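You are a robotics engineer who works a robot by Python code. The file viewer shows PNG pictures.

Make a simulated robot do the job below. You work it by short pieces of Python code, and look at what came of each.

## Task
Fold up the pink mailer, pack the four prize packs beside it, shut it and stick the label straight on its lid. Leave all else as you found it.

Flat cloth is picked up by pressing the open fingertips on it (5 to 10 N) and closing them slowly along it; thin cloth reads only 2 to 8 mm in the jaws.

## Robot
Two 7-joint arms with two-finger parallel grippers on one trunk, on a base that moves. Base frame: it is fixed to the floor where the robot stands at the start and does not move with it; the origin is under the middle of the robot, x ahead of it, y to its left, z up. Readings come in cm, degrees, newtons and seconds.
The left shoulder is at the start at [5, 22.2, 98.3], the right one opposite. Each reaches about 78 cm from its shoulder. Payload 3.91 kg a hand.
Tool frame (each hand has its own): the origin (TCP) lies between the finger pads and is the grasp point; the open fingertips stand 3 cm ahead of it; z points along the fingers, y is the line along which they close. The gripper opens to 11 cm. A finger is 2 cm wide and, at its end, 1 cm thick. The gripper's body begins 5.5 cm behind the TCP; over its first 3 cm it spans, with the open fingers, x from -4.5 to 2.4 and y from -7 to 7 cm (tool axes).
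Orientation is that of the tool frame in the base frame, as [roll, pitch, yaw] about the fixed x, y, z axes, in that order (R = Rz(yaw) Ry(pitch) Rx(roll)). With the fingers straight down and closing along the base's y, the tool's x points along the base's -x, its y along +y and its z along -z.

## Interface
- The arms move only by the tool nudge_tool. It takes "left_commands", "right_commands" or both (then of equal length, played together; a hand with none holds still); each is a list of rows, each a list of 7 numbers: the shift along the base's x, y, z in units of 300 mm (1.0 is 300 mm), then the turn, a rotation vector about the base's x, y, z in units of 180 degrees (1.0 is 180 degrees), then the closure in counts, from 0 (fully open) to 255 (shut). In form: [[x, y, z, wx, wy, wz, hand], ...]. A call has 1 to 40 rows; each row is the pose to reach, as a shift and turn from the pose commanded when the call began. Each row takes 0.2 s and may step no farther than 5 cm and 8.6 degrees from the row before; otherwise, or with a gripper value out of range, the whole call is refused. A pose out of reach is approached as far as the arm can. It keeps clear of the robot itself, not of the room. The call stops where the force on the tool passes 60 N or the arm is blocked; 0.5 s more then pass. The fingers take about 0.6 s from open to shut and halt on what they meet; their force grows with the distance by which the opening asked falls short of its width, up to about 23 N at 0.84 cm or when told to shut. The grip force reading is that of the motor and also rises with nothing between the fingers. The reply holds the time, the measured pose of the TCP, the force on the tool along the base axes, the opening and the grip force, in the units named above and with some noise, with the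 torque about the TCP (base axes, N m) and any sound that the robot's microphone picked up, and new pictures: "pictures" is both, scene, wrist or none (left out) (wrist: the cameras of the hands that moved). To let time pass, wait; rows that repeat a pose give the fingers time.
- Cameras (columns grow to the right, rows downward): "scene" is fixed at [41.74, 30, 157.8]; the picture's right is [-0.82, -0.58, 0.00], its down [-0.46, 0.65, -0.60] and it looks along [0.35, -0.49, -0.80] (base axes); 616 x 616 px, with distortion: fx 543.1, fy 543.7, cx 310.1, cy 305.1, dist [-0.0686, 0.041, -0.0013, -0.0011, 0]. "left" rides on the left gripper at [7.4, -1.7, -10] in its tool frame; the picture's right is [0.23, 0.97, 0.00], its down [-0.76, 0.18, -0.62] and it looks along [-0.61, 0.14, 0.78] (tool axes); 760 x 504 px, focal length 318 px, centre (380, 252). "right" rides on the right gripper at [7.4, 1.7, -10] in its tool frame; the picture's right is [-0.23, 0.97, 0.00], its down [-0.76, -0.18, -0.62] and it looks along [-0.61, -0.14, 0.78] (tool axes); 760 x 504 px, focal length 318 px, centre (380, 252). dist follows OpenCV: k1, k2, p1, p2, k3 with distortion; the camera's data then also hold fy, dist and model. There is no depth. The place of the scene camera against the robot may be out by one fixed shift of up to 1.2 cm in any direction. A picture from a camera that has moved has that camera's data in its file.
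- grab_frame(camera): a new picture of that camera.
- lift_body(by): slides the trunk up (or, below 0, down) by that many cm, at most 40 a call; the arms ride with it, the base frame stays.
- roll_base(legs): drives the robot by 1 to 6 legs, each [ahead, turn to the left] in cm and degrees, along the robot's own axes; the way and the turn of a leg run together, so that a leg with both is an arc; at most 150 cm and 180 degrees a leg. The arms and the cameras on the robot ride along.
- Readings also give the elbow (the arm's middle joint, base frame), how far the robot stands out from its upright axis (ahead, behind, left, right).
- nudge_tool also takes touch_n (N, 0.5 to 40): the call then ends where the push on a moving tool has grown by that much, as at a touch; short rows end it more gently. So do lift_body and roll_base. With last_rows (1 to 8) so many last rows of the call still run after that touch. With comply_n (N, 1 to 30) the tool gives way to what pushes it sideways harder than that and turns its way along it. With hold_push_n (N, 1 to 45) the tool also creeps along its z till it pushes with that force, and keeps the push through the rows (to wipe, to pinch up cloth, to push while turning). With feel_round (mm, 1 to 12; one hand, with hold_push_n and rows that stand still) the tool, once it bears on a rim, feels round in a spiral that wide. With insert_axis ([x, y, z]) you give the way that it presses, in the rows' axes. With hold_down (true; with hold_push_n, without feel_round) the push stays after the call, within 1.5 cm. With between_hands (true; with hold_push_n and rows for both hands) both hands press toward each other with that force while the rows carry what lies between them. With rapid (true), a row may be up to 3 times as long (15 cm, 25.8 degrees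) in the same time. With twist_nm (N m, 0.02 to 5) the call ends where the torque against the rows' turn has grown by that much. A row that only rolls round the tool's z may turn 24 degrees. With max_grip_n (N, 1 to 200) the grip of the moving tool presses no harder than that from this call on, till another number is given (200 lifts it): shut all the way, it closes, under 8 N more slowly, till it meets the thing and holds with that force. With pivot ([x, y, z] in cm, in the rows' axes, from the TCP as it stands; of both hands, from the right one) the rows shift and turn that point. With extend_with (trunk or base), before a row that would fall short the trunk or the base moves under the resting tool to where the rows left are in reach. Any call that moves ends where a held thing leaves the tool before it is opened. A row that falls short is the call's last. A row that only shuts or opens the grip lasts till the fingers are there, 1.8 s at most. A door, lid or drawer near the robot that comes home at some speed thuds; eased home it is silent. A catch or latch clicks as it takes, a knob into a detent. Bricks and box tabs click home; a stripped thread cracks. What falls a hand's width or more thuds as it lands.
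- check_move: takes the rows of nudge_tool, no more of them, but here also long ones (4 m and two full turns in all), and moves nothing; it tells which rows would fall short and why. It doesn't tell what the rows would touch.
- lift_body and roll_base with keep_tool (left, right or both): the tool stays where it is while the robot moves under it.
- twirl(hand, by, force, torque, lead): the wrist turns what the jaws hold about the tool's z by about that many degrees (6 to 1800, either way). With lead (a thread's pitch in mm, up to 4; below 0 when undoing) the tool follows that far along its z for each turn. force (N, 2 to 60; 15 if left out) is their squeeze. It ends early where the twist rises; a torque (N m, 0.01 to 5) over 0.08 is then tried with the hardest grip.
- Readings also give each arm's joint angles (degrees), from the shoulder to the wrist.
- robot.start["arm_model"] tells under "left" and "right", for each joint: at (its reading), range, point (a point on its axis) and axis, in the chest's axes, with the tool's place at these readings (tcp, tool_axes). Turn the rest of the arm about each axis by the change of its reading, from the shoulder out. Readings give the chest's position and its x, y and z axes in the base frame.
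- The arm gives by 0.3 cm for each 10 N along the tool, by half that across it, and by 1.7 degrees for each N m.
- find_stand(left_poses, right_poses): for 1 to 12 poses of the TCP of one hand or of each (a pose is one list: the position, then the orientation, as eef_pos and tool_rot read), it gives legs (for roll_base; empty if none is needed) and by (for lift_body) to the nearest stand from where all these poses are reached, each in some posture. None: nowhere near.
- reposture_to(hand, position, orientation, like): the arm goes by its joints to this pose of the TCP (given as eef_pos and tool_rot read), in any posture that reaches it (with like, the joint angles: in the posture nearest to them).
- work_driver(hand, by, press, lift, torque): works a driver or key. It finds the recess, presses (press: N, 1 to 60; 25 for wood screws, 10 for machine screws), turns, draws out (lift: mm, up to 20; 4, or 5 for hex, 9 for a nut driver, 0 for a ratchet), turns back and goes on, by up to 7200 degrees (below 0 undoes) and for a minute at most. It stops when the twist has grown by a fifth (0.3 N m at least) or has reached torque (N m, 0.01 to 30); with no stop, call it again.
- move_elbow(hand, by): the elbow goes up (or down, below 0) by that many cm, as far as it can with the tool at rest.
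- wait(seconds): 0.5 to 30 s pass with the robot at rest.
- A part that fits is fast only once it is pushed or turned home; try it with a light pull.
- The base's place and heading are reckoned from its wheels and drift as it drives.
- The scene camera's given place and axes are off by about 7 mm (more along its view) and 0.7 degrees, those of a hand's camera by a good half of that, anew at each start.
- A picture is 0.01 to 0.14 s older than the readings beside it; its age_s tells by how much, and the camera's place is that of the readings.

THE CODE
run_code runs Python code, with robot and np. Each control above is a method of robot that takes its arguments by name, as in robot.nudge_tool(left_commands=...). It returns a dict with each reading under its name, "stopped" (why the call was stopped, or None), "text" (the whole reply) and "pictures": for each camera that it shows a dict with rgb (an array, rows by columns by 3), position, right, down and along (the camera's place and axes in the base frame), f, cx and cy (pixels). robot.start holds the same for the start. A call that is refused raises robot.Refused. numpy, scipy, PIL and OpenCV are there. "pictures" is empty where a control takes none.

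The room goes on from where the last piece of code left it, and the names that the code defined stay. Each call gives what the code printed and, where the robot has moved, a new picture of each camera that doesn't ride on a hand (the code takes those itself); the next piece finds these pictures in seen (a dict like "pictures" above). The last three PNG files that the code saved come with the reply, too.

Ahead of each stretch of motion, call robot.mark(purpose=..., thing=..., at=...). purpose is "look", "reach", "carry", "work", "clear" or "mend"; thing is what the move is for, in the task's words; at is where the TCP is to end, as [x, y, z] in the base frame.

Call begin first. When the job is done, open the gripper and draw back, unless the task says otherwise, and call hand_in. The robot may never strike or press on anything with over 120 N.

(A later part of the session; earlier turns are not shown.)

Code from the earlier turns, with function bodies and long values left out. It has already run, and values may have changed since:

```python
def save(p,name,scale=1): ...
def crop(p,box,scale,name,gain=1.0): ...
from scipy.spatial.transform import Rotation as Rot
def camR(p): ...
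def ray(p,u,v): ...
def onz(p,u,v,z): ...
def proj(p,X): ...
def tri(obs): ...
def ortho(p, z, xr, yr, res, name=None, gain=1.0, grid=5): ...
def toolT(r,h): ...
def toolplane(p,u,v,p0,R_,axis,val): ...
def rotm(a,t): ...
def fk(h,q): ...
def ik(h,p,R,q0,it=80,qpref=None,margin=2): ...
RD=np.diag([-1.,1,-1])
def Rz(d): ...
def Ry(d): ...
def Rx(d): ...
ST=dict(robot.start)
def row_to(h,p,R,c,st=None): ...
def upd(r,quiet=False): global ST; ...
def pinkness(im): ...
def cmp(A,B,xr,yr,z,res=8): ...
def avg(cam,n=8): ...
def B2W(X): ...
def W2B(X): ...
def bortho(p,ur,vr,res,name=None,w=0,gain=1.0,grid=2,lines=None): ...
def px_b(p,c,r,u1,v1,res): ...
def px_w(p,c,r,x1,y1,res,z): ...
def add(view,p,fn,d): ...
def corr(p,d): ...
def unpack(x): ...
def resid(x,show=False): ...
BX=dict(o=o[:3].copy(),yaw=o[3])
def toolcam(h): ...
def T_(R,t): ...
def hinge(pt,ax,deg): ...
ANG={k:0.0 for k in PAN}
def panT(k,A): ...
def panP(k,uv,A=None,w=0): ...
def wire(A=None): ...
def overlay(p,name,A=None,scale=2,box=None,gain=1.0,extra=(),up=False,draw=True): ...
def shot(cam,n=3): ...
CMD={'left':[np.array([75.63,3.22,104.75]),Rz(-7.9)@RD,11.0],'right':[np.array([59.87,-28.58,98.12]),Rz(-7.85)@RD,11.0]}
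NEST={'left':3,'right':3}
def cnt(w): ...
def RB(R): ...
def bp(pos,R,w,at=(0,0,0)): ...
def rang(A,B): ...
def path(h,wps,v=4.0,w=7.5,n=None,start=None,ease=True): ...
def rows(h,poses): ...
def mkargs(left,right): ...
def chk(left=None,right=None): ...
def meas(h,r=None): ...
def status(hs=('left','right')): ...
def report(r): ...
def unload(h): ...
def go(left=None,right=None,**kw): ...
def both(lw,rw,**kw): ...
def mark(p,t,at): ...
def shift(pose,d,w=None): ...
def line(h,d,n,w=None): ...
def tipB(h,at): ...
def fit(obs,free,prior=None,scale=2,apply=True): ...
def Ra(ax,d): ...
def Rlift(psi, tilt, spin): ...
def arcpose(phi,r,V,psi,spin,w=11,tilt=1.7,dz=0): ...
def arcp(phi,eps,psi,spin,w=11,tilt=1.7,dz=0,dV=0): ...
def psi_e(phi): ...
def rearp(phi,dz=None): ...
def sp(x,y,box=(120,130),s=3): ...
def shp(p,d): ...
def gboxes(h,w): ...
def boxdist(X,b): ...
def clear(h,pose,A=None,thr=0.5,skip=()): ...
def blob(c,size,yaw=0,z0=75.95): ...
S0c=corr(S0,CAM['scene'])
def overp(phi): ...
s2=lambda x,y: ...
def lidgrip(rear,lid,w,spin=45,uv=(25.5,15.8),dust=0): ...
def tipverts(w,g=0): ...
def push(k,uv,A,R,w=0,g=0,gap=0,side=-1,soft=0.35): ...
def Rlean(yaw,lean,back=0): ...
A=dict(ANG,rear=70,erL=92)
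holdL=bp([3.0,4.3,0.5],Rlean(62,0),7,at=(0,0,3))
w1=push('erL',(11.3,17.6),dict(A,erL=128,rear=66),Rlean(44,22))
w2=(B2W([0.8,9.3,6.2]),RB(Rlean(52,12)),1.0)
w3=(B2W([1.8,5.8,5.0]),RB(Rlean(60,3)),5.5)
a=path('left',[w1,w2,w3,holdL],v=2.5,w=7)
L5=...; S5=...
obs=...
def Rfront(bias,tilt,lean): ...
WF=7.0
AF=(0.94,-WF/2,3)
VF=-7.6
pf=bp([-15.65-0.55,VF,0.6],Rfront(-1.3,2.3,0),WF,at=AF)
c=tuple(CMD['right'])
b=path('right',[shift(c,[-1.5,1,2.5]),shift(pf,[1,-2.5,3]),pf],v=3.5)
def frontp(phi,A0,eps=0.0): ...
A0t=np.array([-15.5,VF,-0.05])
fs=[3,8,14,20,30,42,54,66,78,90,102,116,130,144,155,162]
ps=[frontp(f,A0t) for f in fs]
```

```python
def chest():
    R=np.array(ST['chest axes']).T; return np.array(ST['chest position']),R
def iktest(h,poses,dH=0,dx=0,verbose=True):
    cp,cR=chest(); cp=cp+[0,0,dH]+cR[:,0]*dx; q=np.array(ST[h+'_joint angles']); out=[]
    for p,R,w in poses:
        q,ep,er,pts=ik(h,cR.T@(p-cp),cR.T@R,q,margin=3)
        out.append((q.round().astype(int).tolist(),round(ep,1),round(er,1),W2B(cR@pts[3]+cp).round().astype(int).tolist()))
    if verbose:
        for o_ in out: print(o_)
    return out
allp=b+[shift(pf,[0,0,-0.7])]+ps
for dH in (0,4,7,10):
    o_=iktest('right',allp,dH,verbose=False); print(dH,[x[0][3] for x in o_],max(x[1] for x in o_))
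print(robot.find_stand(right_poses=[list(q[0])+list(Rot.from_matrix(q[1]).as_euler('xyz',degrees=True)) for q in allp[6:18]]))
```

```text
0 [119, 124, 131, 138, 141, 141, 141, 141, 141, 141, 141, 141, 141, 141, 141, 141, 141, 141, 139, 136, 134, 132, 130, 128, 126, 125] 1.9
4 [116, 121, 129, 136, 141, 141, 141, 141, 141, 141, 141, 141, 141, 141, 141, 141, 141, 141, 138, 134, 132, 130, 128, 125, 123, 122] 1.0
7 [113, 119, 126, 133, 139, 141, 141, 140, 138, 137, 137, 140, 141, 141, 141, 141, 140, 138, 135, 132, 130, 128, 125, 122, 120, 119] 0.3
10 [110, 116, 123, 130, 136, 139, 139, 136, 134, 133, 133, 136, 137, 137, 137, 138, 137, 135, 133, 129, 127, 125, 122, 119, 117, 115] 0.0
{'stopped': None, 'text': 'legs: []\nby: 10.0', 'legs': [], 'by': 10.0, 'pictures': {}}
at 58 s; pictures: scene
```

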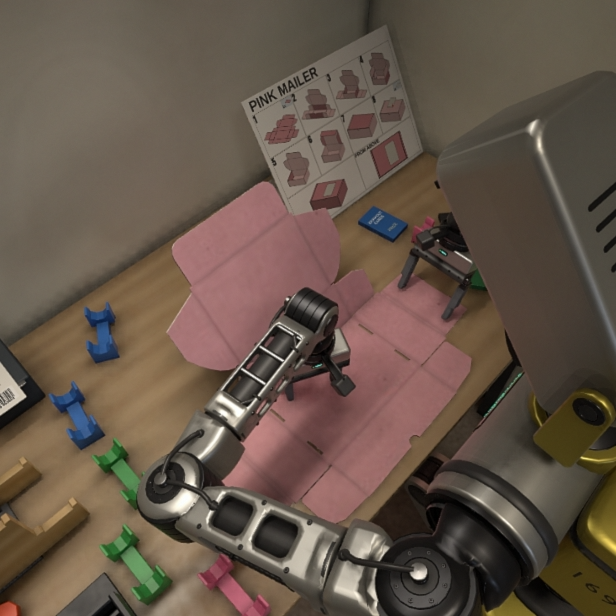

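```python
mark('reach','pink mailer front wall',pf[0])
r=robot.lift_body(by=10,keep_tool='left'); report(r)
CMD['right'][0]=unload('right'); CMD['right'][1]=meas('right')[1]; NEST['right']=1
status()
S5=shot('scene');R5=shot('right'); overlay(S5,'b.png',scale=3,box=(120,130,500,560)); overlay(R5,'a.png');
```

```text
t 59.9 stopped: None | chest [29.38, -2.11, 115.85] | []
left B [3.21 4.32 3.18] err [-0.    0.02  0.48] [-0.1 -0.2  0. ] F [-2.7  3.8 16.6] T [0.08 0.15 0.05] open 6.98 0.0 q [60, 20, -88, 96, 61, -85, 51]
right B [ -0.38 -24.81  12.52] err [0. 0. 0.] [0. 0. 0.] F [ 0.1  0.7 -0.3] T [-0.    0.01  0.04] open 9.46 0.0 q [61, 77, -78, 116, -82, 63, -57]
at 60 s; pictures: scene, b.png, a.png
```

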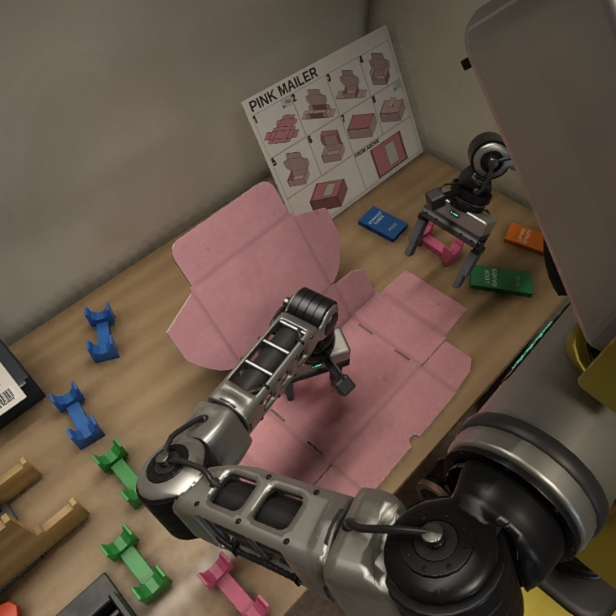

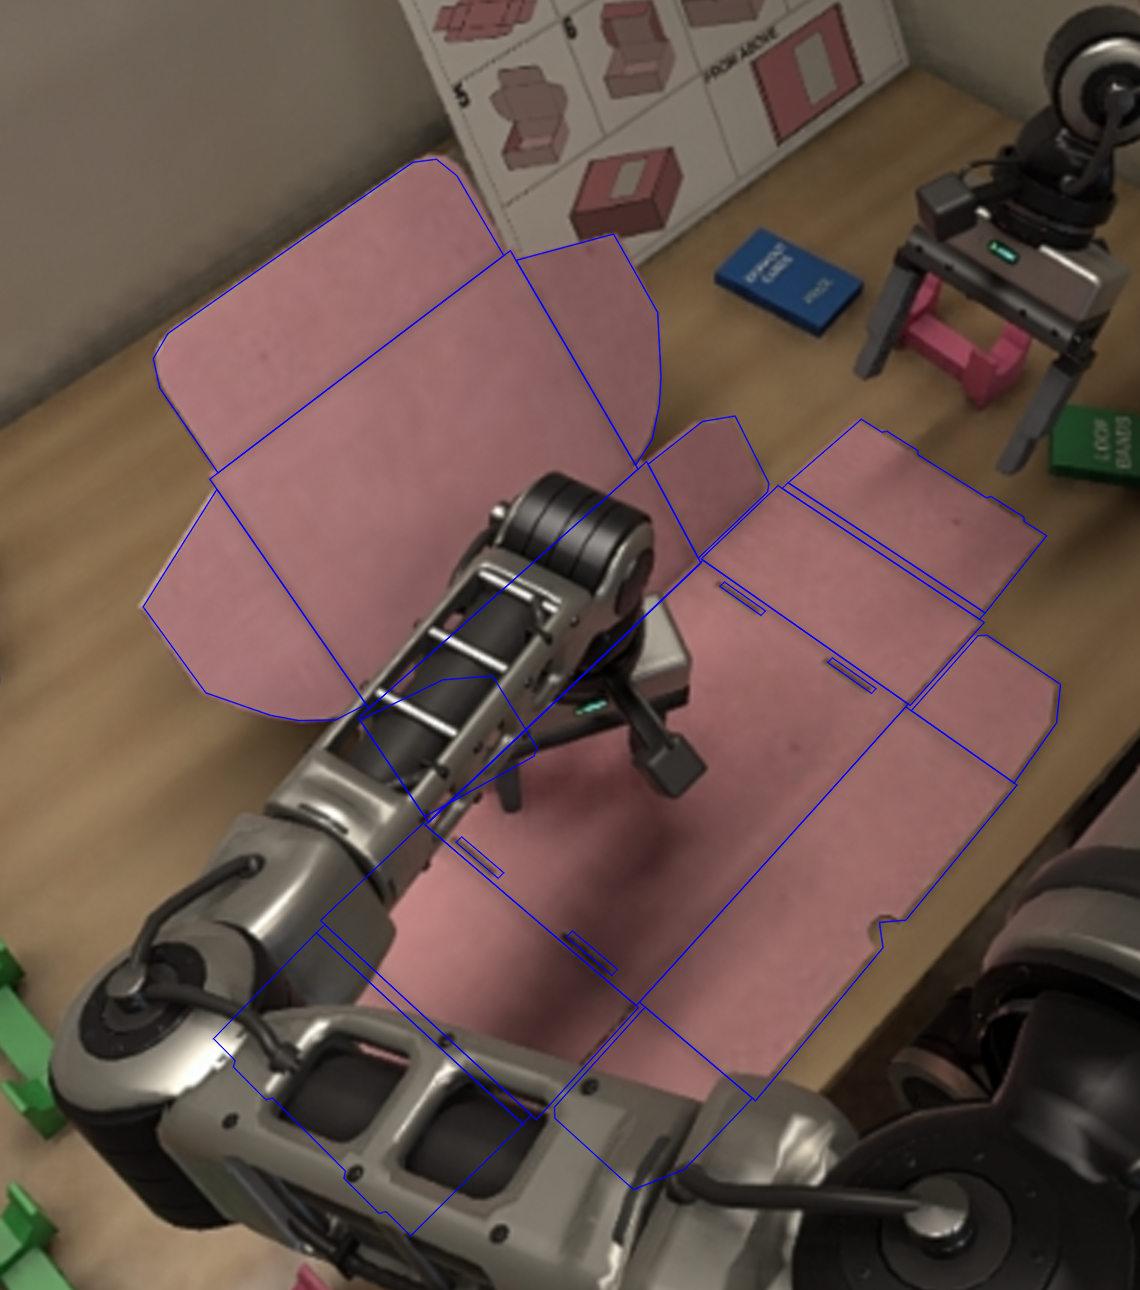

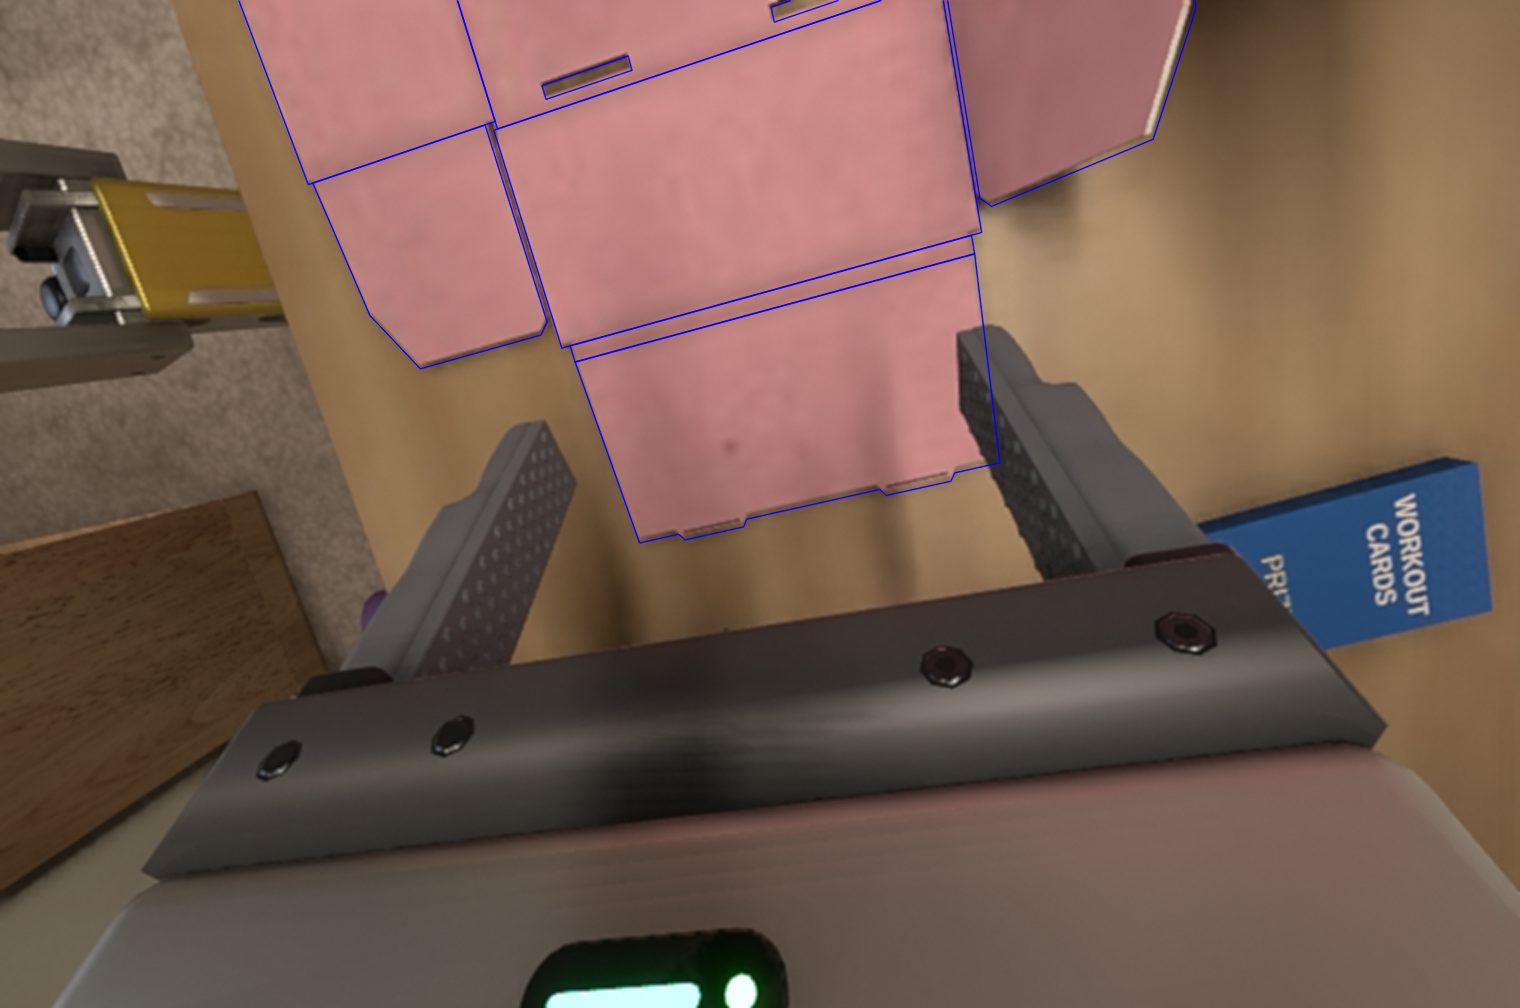

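```python
for z in (0,20,40,60,70):
    X=[onz(R5,u/2,v/2,z) for u,v in [(255,492),(330,672),(0,548),(0,893)]]
    print(z,np.round(X).tolist(),proj(S0c,X).round().tolist())
c=tuple(CMD['right'])
b=path('right',[shift(pf,[2,-3,4]),pf],v=3.5)
for q in b: print(W2B(q[0]).round(1),round(q[2],1),clear('right',q,thr=1.0))
chk(None,b+[shift(pf,[0,0,-0.7])]+ps)
```

```text
0 [[-38.0, -21.0, 0.0], [-42.0, -56.0, 0.0], [-93.0, -13.0, 0.0], [-146.0, -80.0, 0.0]] [[718.0, 728.0], [763.0, 601.0], [1229.0, 1185.0], [1926.0, 1126.0]]
20 [[-18.0, -23.0, 20.0], [-21.0, -51.0, 20.0], [-62.0, -17.0, 20.0], [-105.0, -70.0, 20.0]] [[674.0, 651.0], [719.0, 549.0], [980.0, 906.0], [1412.0, 834.0]]
40 [[2.0, -25.0, 40.0], [-0.0, -46.0, 40.0], [-31.0, -20.0, 40.0], [-63.0, -61.0, 40.0]] [[628.0, 566.0], [669.0, 489.0], [818.0, 714.0], [1081.0, 641.0]]
60 [[22.0, -27.0, 60.0], [21.0, -41.0, 60.0], [0.0, -24.0, 60.0], [-21.0, -51.0, 60.0]] [[576.0, 468.0], [609.0, 417.0], [694.0, 555.0], [856.0, 500.0]]
70 [[32.0, -28.0, 70.0], [31.0, -39.0, 70.0], [16.0, -26.0, 70.0], [-1.0, -46.0, 70.0]] [[546.0, 413.0], [574.0, 374.0], [634.0, 475.0], [760.0, 434.0]]
[ -1.4 -23.6  12.5] 9.2 
[ -3.2 -21.4  12.2] 8.6 
[ -5.2 -19.   11.6] 8.0 
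[ -7.  -16.7  10.7] 7.5 
[ -8.7 -14.6   9.6] 7.2 
[-10.1 -12.6   8.4] 7.0 
[-11.5 -10.7   6.9] 7.0 
[-12.4  -9.3   4.9] 7.0 
[-12.8  -8.6   3.7] 7.0 f+/front:1.0 f-/front:0.9 f-/table:0.7
check: every row is in reach
at 60 s; pictures: scene
```

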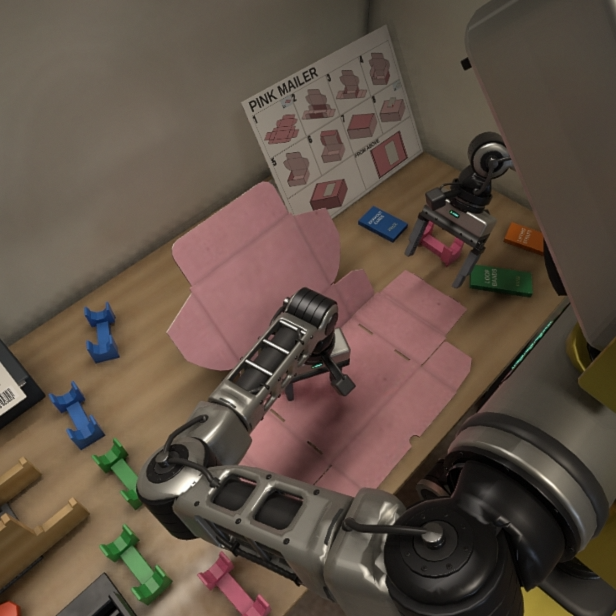

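```python
r=go(right=b)
print('A',tipB('right',AF).round(2))
R5=shot('right'); overlay(R5,'a.png');
```

```text
t 62.7 stopped: None | chest [29.34, -2.28, 115.75] | ["right joints allow a turn about the tool's z of: [200.0, -210.0]"]
left B [3.21 4.31 3.18] err [-0.    0.01  0.48] [-0.2 -0.2  0. ] F [-2.7  3.5 15.4] T [0.04 0.14 0.01] open 6.98 0.0 q [60, 20, -88, 96, 61, -85, 51]
right B [-12.55  -8.69   3.71] err [ 0.15 -0.04 -0.01] [-0.2 -0.1 -0.1] F [ 0.6 -0.3  0.2] T [ 0.03 -0.03  0.02] open 7.06 0.1 q [52, 39, -97, 134, -135, 90, 7]
A [-15.9   -7.68   0.56]
at 63 s; pictures: scene, a.png
```

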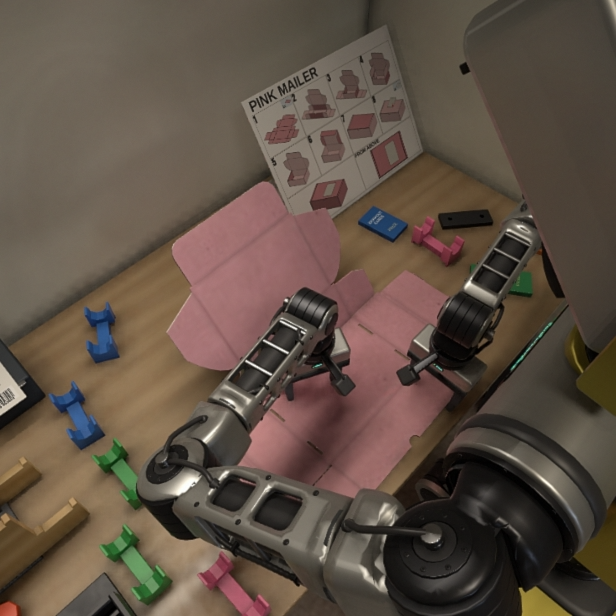

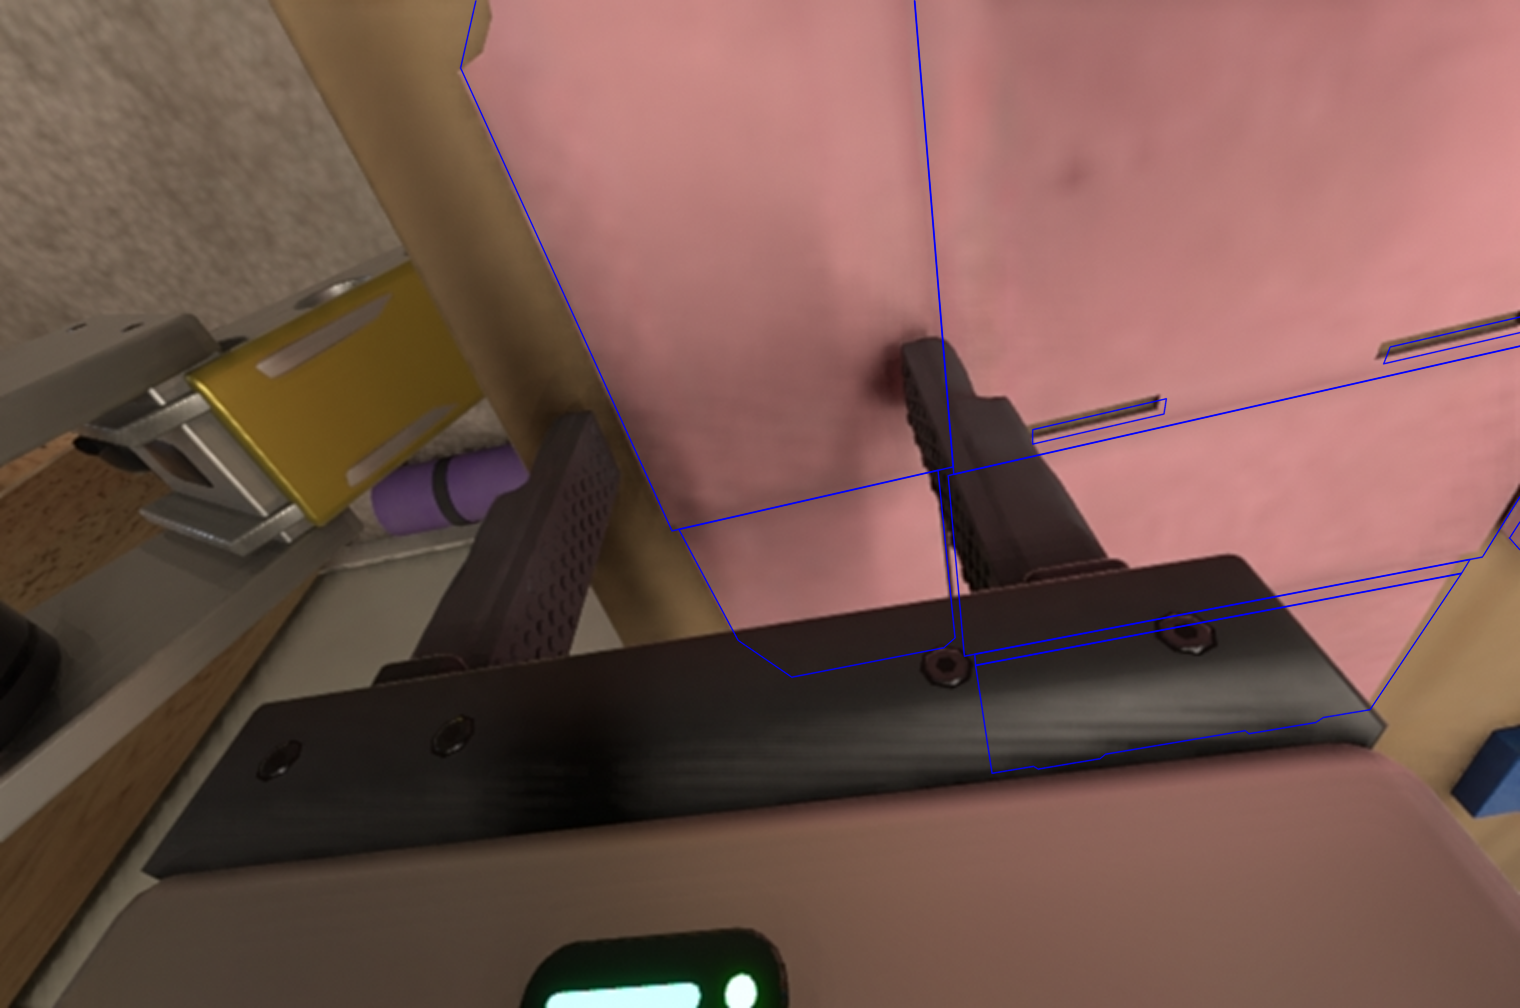

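```python
E=W2B(onz(R5,613/2,412/2,BX['o'][2])); 
tcR=toolcam('right'); 
def toolpose_from_pic(p,h):
    tc=toolcam(h); R=camR(p).T@camR(tc); return p['position']-R@tc['position'],R
pp,RR=toolpose_from_pic(R5,'right'); Ap=W2B(pp+RR@np.array(AF)); print(E,Ap)
gap=E[0]-Ap[0]; print('gap',gap)
mark('work','pink mailer front wall',ps[-1][0])
c=tuple(CMD['right'])
q=[c]*4+line('right',[gap+0.36,0,0],4)
r=go(right=q+[q[-1]]*2,hold_push_n=2.5,insert_axis=[0,0,-1])
print('A',tipB('right',AF).round(2))
R5=shot('right'); overlay(R5,'a.png');
```

```text
[-15.74551667  -8.12734931   0.        ] [-15.96577405  -7.6526407    0.53901706]
gap 0.22025737943804735
t 65.0 stopped: None | chest [29.32, -2.28, 115.76] | ["right joints allow a turn about the tool's z of: [200.0, -210.0]"]
left B [3.21 4.31 3.18] err [-0.    0.01  0.48] [-0.2 -0.2  0. ] F [-3.4  3.5 15.5] T [0.05 0.16 0.04] open 6.98 0.0 q [60, 20, -88, 96, 61, -85, 51]
right B [-12.21  -8.68   3.14] err [-0.06 -0.    0.08] [0.1 0.4 0. ] F [-3.9 -0.2  2.6] T [-0.01  0.16  0.04] open 7.12 1.6 q [52, 39, -97, 132, -134, 89, 6]
A [-15.59  -7.66   0.03]
at 65 s; pictures: scene, a.png
```

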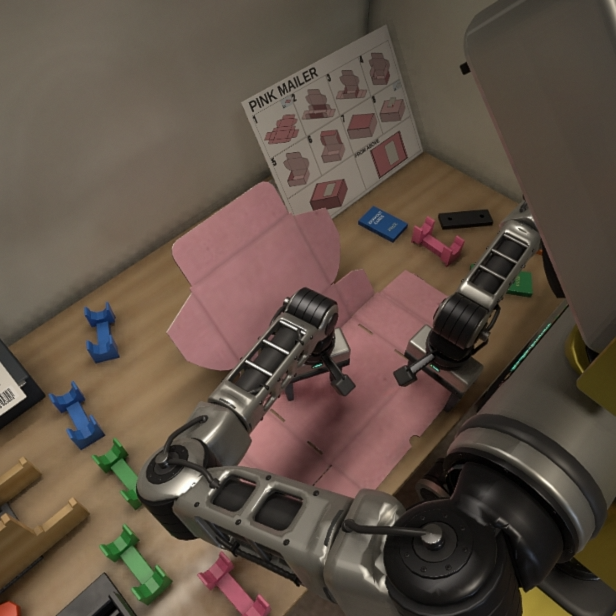

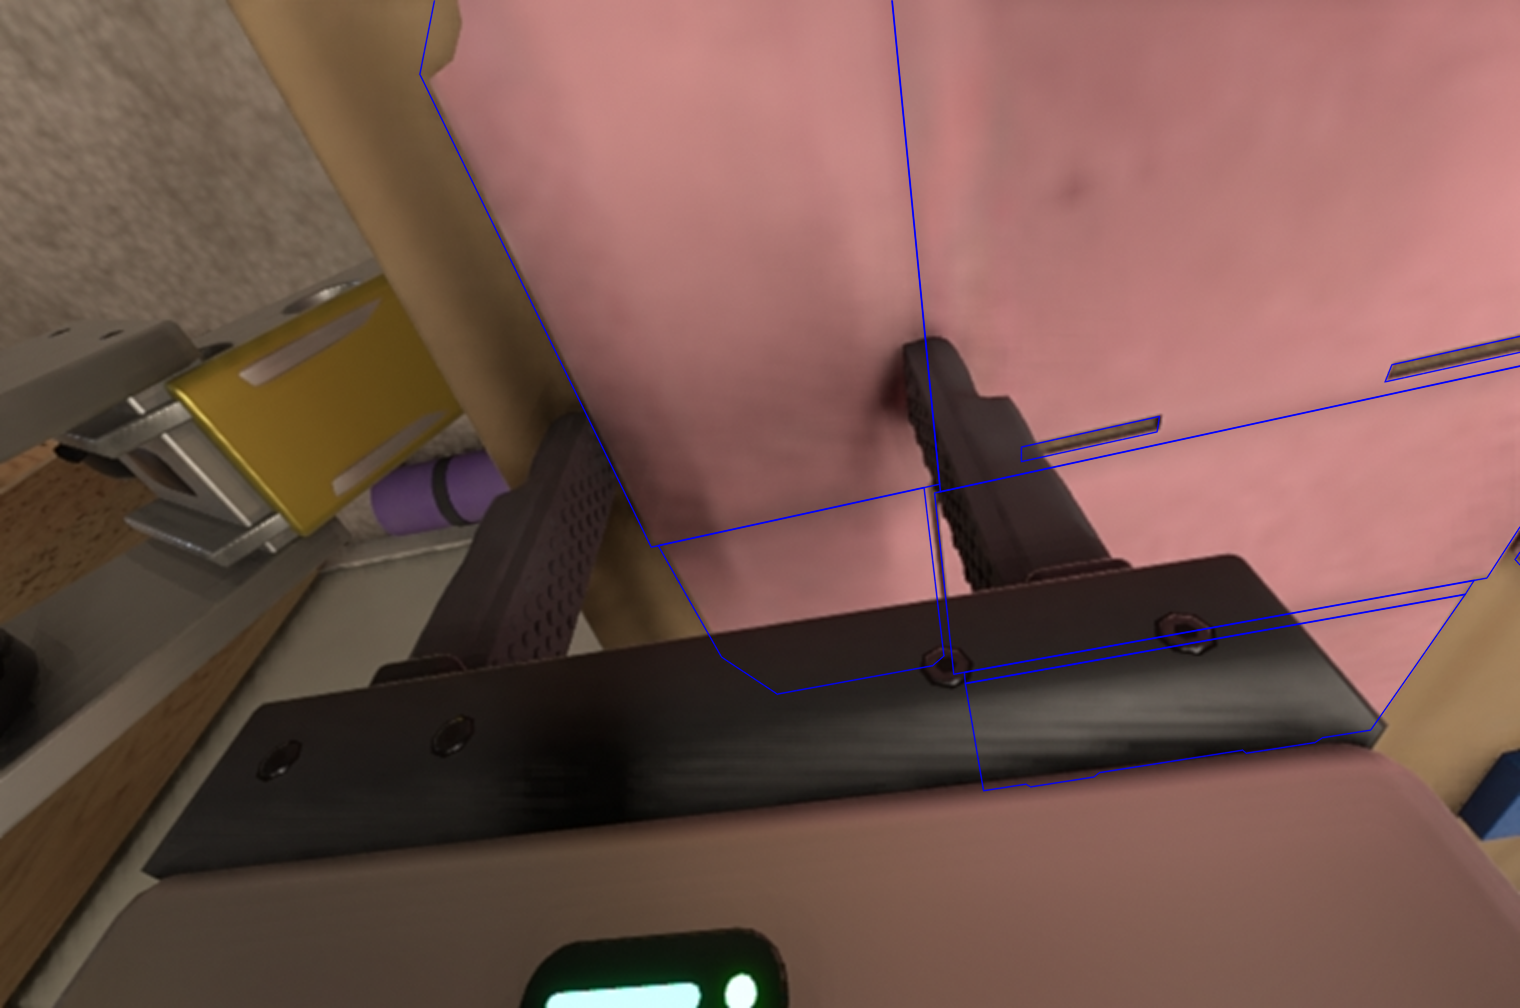

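```python
A0=W2B(CMD['right'][0]+CMD['right'][1]@np.array(AF)); print(A0)
def frontp(phi,eps=0.16):
    HUf=A0[0]+7.72
    r=7.72-eps
    lean=np.interp(phi,[1,4,22,100,160],[0,2,22,25,30]); bias=np.interp(phi,[5,25,70],[-1.3,1.5,0])
    if phi<=90:
        dz=-np.interp(phi,[58,72,90],[0,0.4,1.3]); pos=[HUf-r*np.cos(np.radians(phi))-np.interp(phi,[40,90],[0,0.25]),A0[1],A0[2]+r*np.sin(np.radians(phi))+dz]
        return bp(pos,Rfront(bias,2.3,lean),WF,at=AF)
    w=np.interp(phi,[90,130],[WF,4.5])
    return push('front',(-13.5,A0[1]-1.6),dict(ANG,front=phi),Rfront(0,2.3,lean),w=w,g=-1,soft=0.05)
ps=[frontp(0.4,0.13)]+[frontp(f) for f in [3,7,12,17,23,30]]
r=go(right=ps)
ANG['front']=30
R5=shot('right'); overlay(R5,'a.png');
```

```text
[-15.50468277  -7.65696274  -0.07827498]
t 66.9 stopped: None | chest [29.35, -2.28, 115.75] | ["right joints allow a turn about the tool's z of: [240.0, -190.0]"]
left B [3.25 4.37 3.18] err [0.04 0.08 0.48] [-0.2 -0.2 -0.1] F [-1.5  2.1 14.8] T [0.04 0.11 0.09] open 7.01 0.1 q [60, 20, -88, 96, 61, -85, 51]
right B [-10.78  -9.62   6.3 ] err [0.06 0.01 0.03] [-0.2  0.1  0.1] F [0.4 0.1 0.5] T [ 0.   -0.03 -0.03] open 7.05 0.0 q [52, 58, -91, 137, -126, 61, -12]
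at 67 s; pictures: scene, a.png
```

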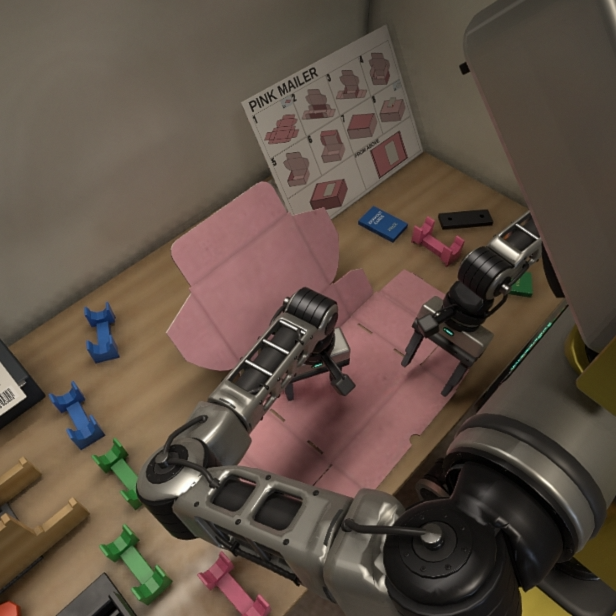

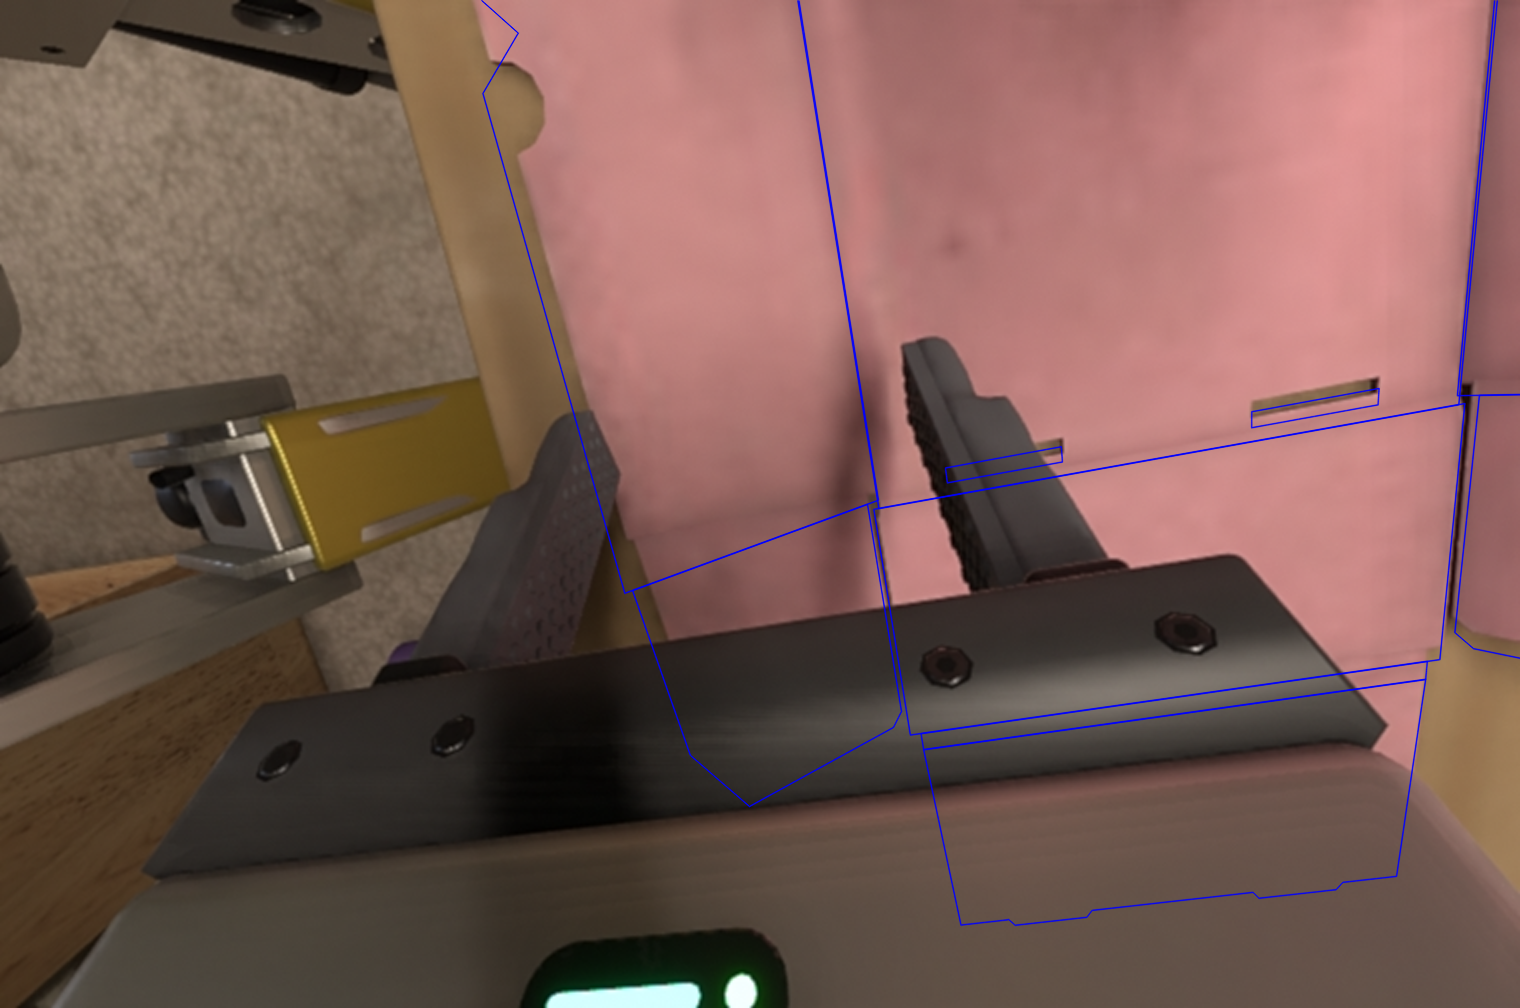

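```python
S5=shot('scene');L5=shot('left')
ANG['front']=3
obs=[(R5,'base',(4.17,-11.7),(1315,397)),(R5,'base',(8.0,-12.1),(1466,384)),(R5,'outR',(8,-20.17),(1440,647)),(R5,'base',(-4.9,-5.71),(953,244)),(R5,'base',(-8.0,-12.05),(871,495)),
(R5,'front',(-15.65,-1.05),(518,156)),(R5,'front',(-15.65,1.05),(492,62)),(R5,'front',(-15.65,-12.05),(627,543))]
fit(obs,['u','v','yaw','front'])
overlay(R5,'a.png');overlay(S5,'b.png',scale=3,box=(120,130,500,560));
```

```text
fit {'u': -0.08, 'v': 0.24, 'yaw': 0.51, 'front': -2.96} res [0.0, 0.8, 0.7, 0.0, 1.9, 1.3, -1.1, -0.1, 0.5, 0.1, -0.7, -1.1, -0.4, 1.4, -0.3, -2.5]
at 67 s; pictures: a.png, b.png
```

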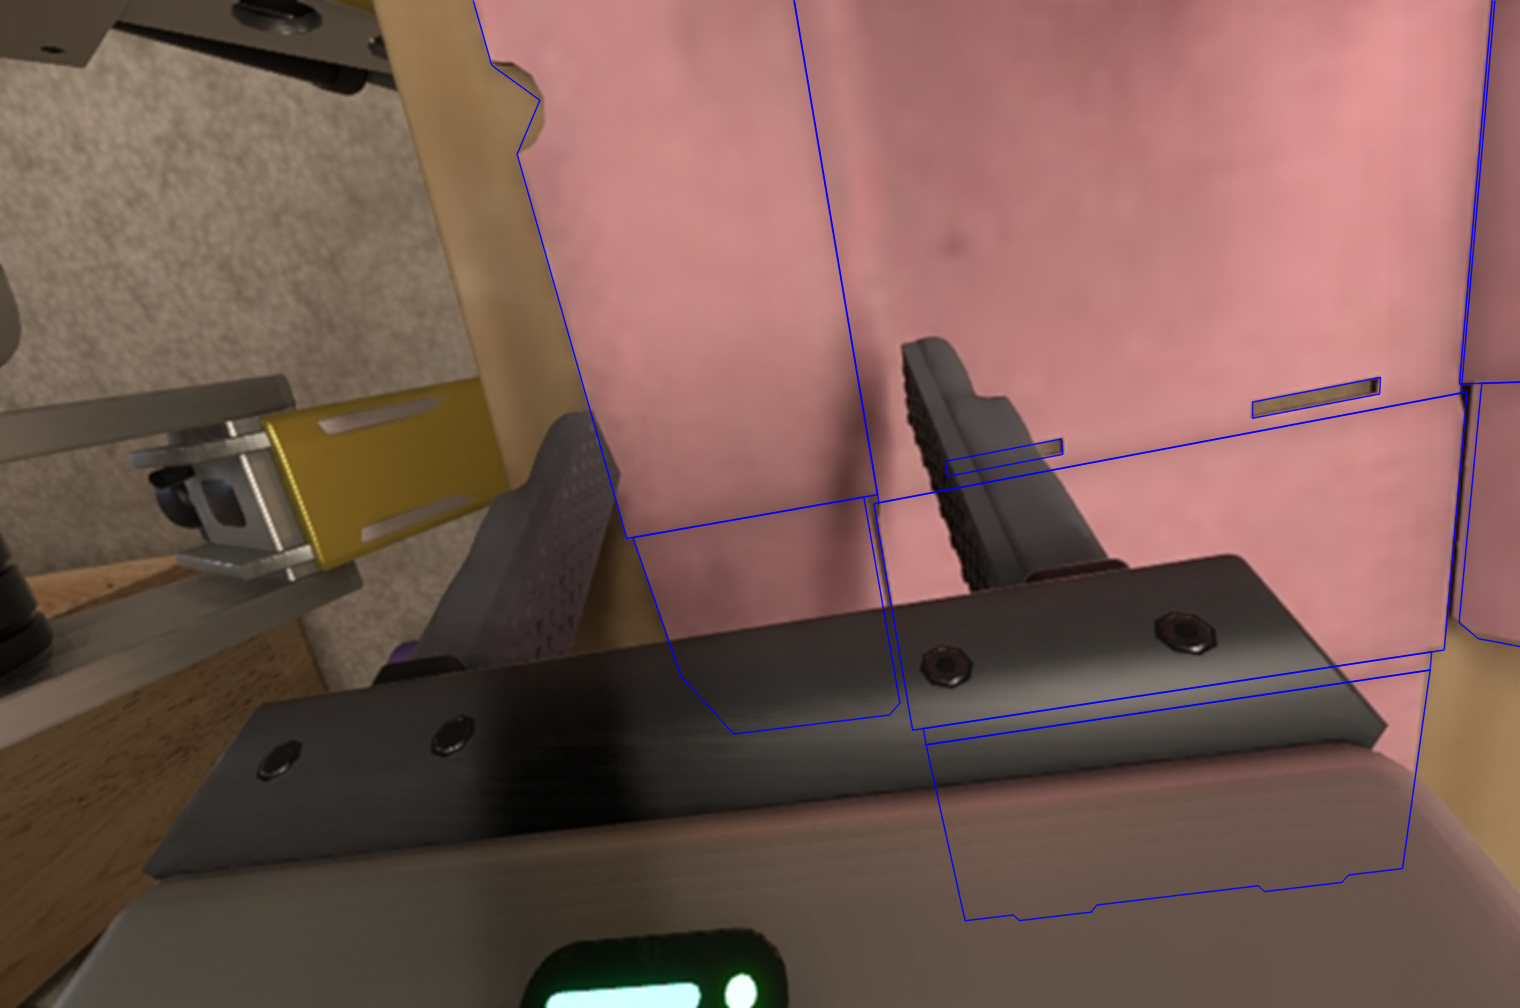

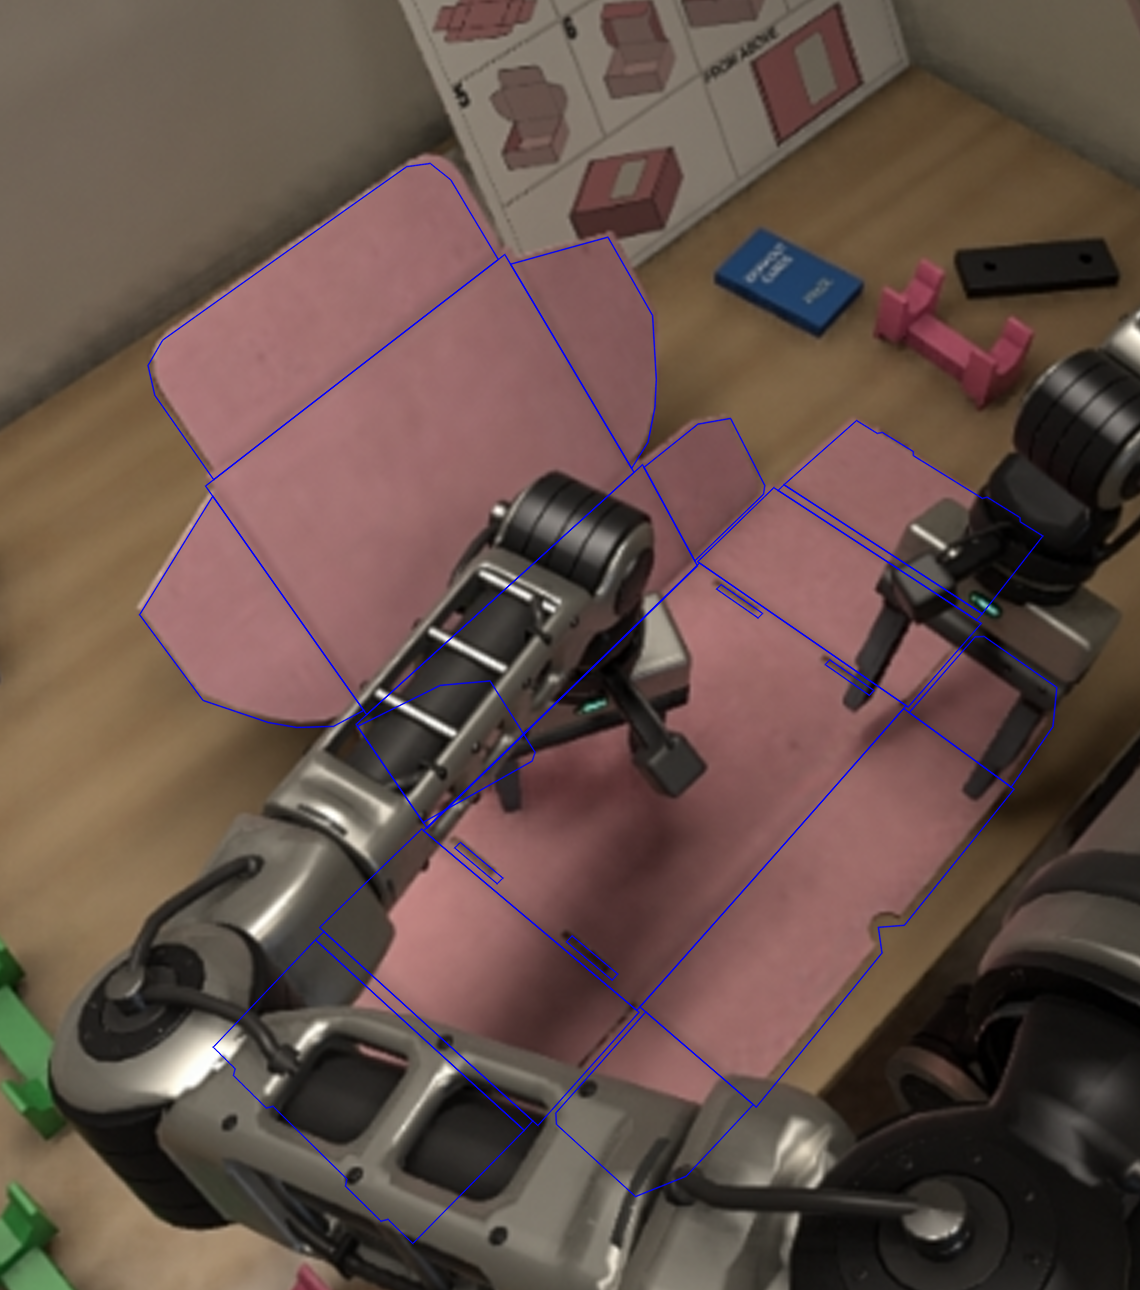

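```python
ANG['front']=0
BX['o']=B2W([0.08,-0.12,0]); BX['yaw']-=0.1
c=tuple(CMD['left'])
mark('mend','pink mailer base',c[0])
r=go(left=[c]*3,hold_push_n=28,insert_axis=[0,0,-1],hold_down=True)
VF=-7.0
pf=bp([-15.65-0.5,VF,0.5],Rfront(-1.3,2.0,0),WF,at=AF)
b=path('right',[shift(pf,[0,-0.3,1.3]),pf],v=2.5,w=7.5)
mark('mend','pink mailer front wall',pf[0])
if chk(None,b):
    r=go(right=b)
    R5=shot('right'); overlay(R5,'a.png');
    pp,RR=toolpose_from_pic(R5,'right'); print(W2B(pp+RR@np.array(AF)))
```

```text
t 67.7 stopped: None | chest [29.21, -2.24, 115.7] | ["left joints allow a turn about the tool's z of: [230.0, -160.0]"]
left B [3.28 4.22 3.17] err [-0.06  0.08  0.86] [-0.3 -0.3  0. ] F [-4.   5.  28.8] T [0.13 0.18 0.11] open 7.01 0.2 q [60, 20, -88, 96, 61, -85, 51]
right B [-10.94  -9.72   6.4 ] err [-0.02 -0.04  0.13] [0.2 0.3 0.1] F [ 0.1  0.7 -0.4] T [-0.01 -0.01  0.01] open 7.05 0.1 q [52, 59, -91, 137, -126, 60, -12]
check: every row is in reach
t 69.4 stopped: None | chest [29.31, -2.18, 116.0] | ["right joints allow a turn about the tool's z of: [200.0, -220.0]"]
left B [3.29 4.21 3.17] err [-0.06  0.07  0.86] [-0.3 -0.3  0. ] F [-3.3  3.7 27.6] T [0.15 0.2  0.07] open 7.01 0.1 q [60, 20, -88, 96, 61, -85, 51]
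right B [-12.87  -8.03   3.57] err [-0.06 -0.01 -0.03] [-0.  -0.2  0. ] F [-0.   0.4  0.4] T [-0.02  0.02  0.  ] open 7.05 0.1 q [52, 37, -98, 133, -135, 90, 7]
[-16.11035374  -7.02786226   0.36082381]
at 69 s; pictures: scene, a.png
```

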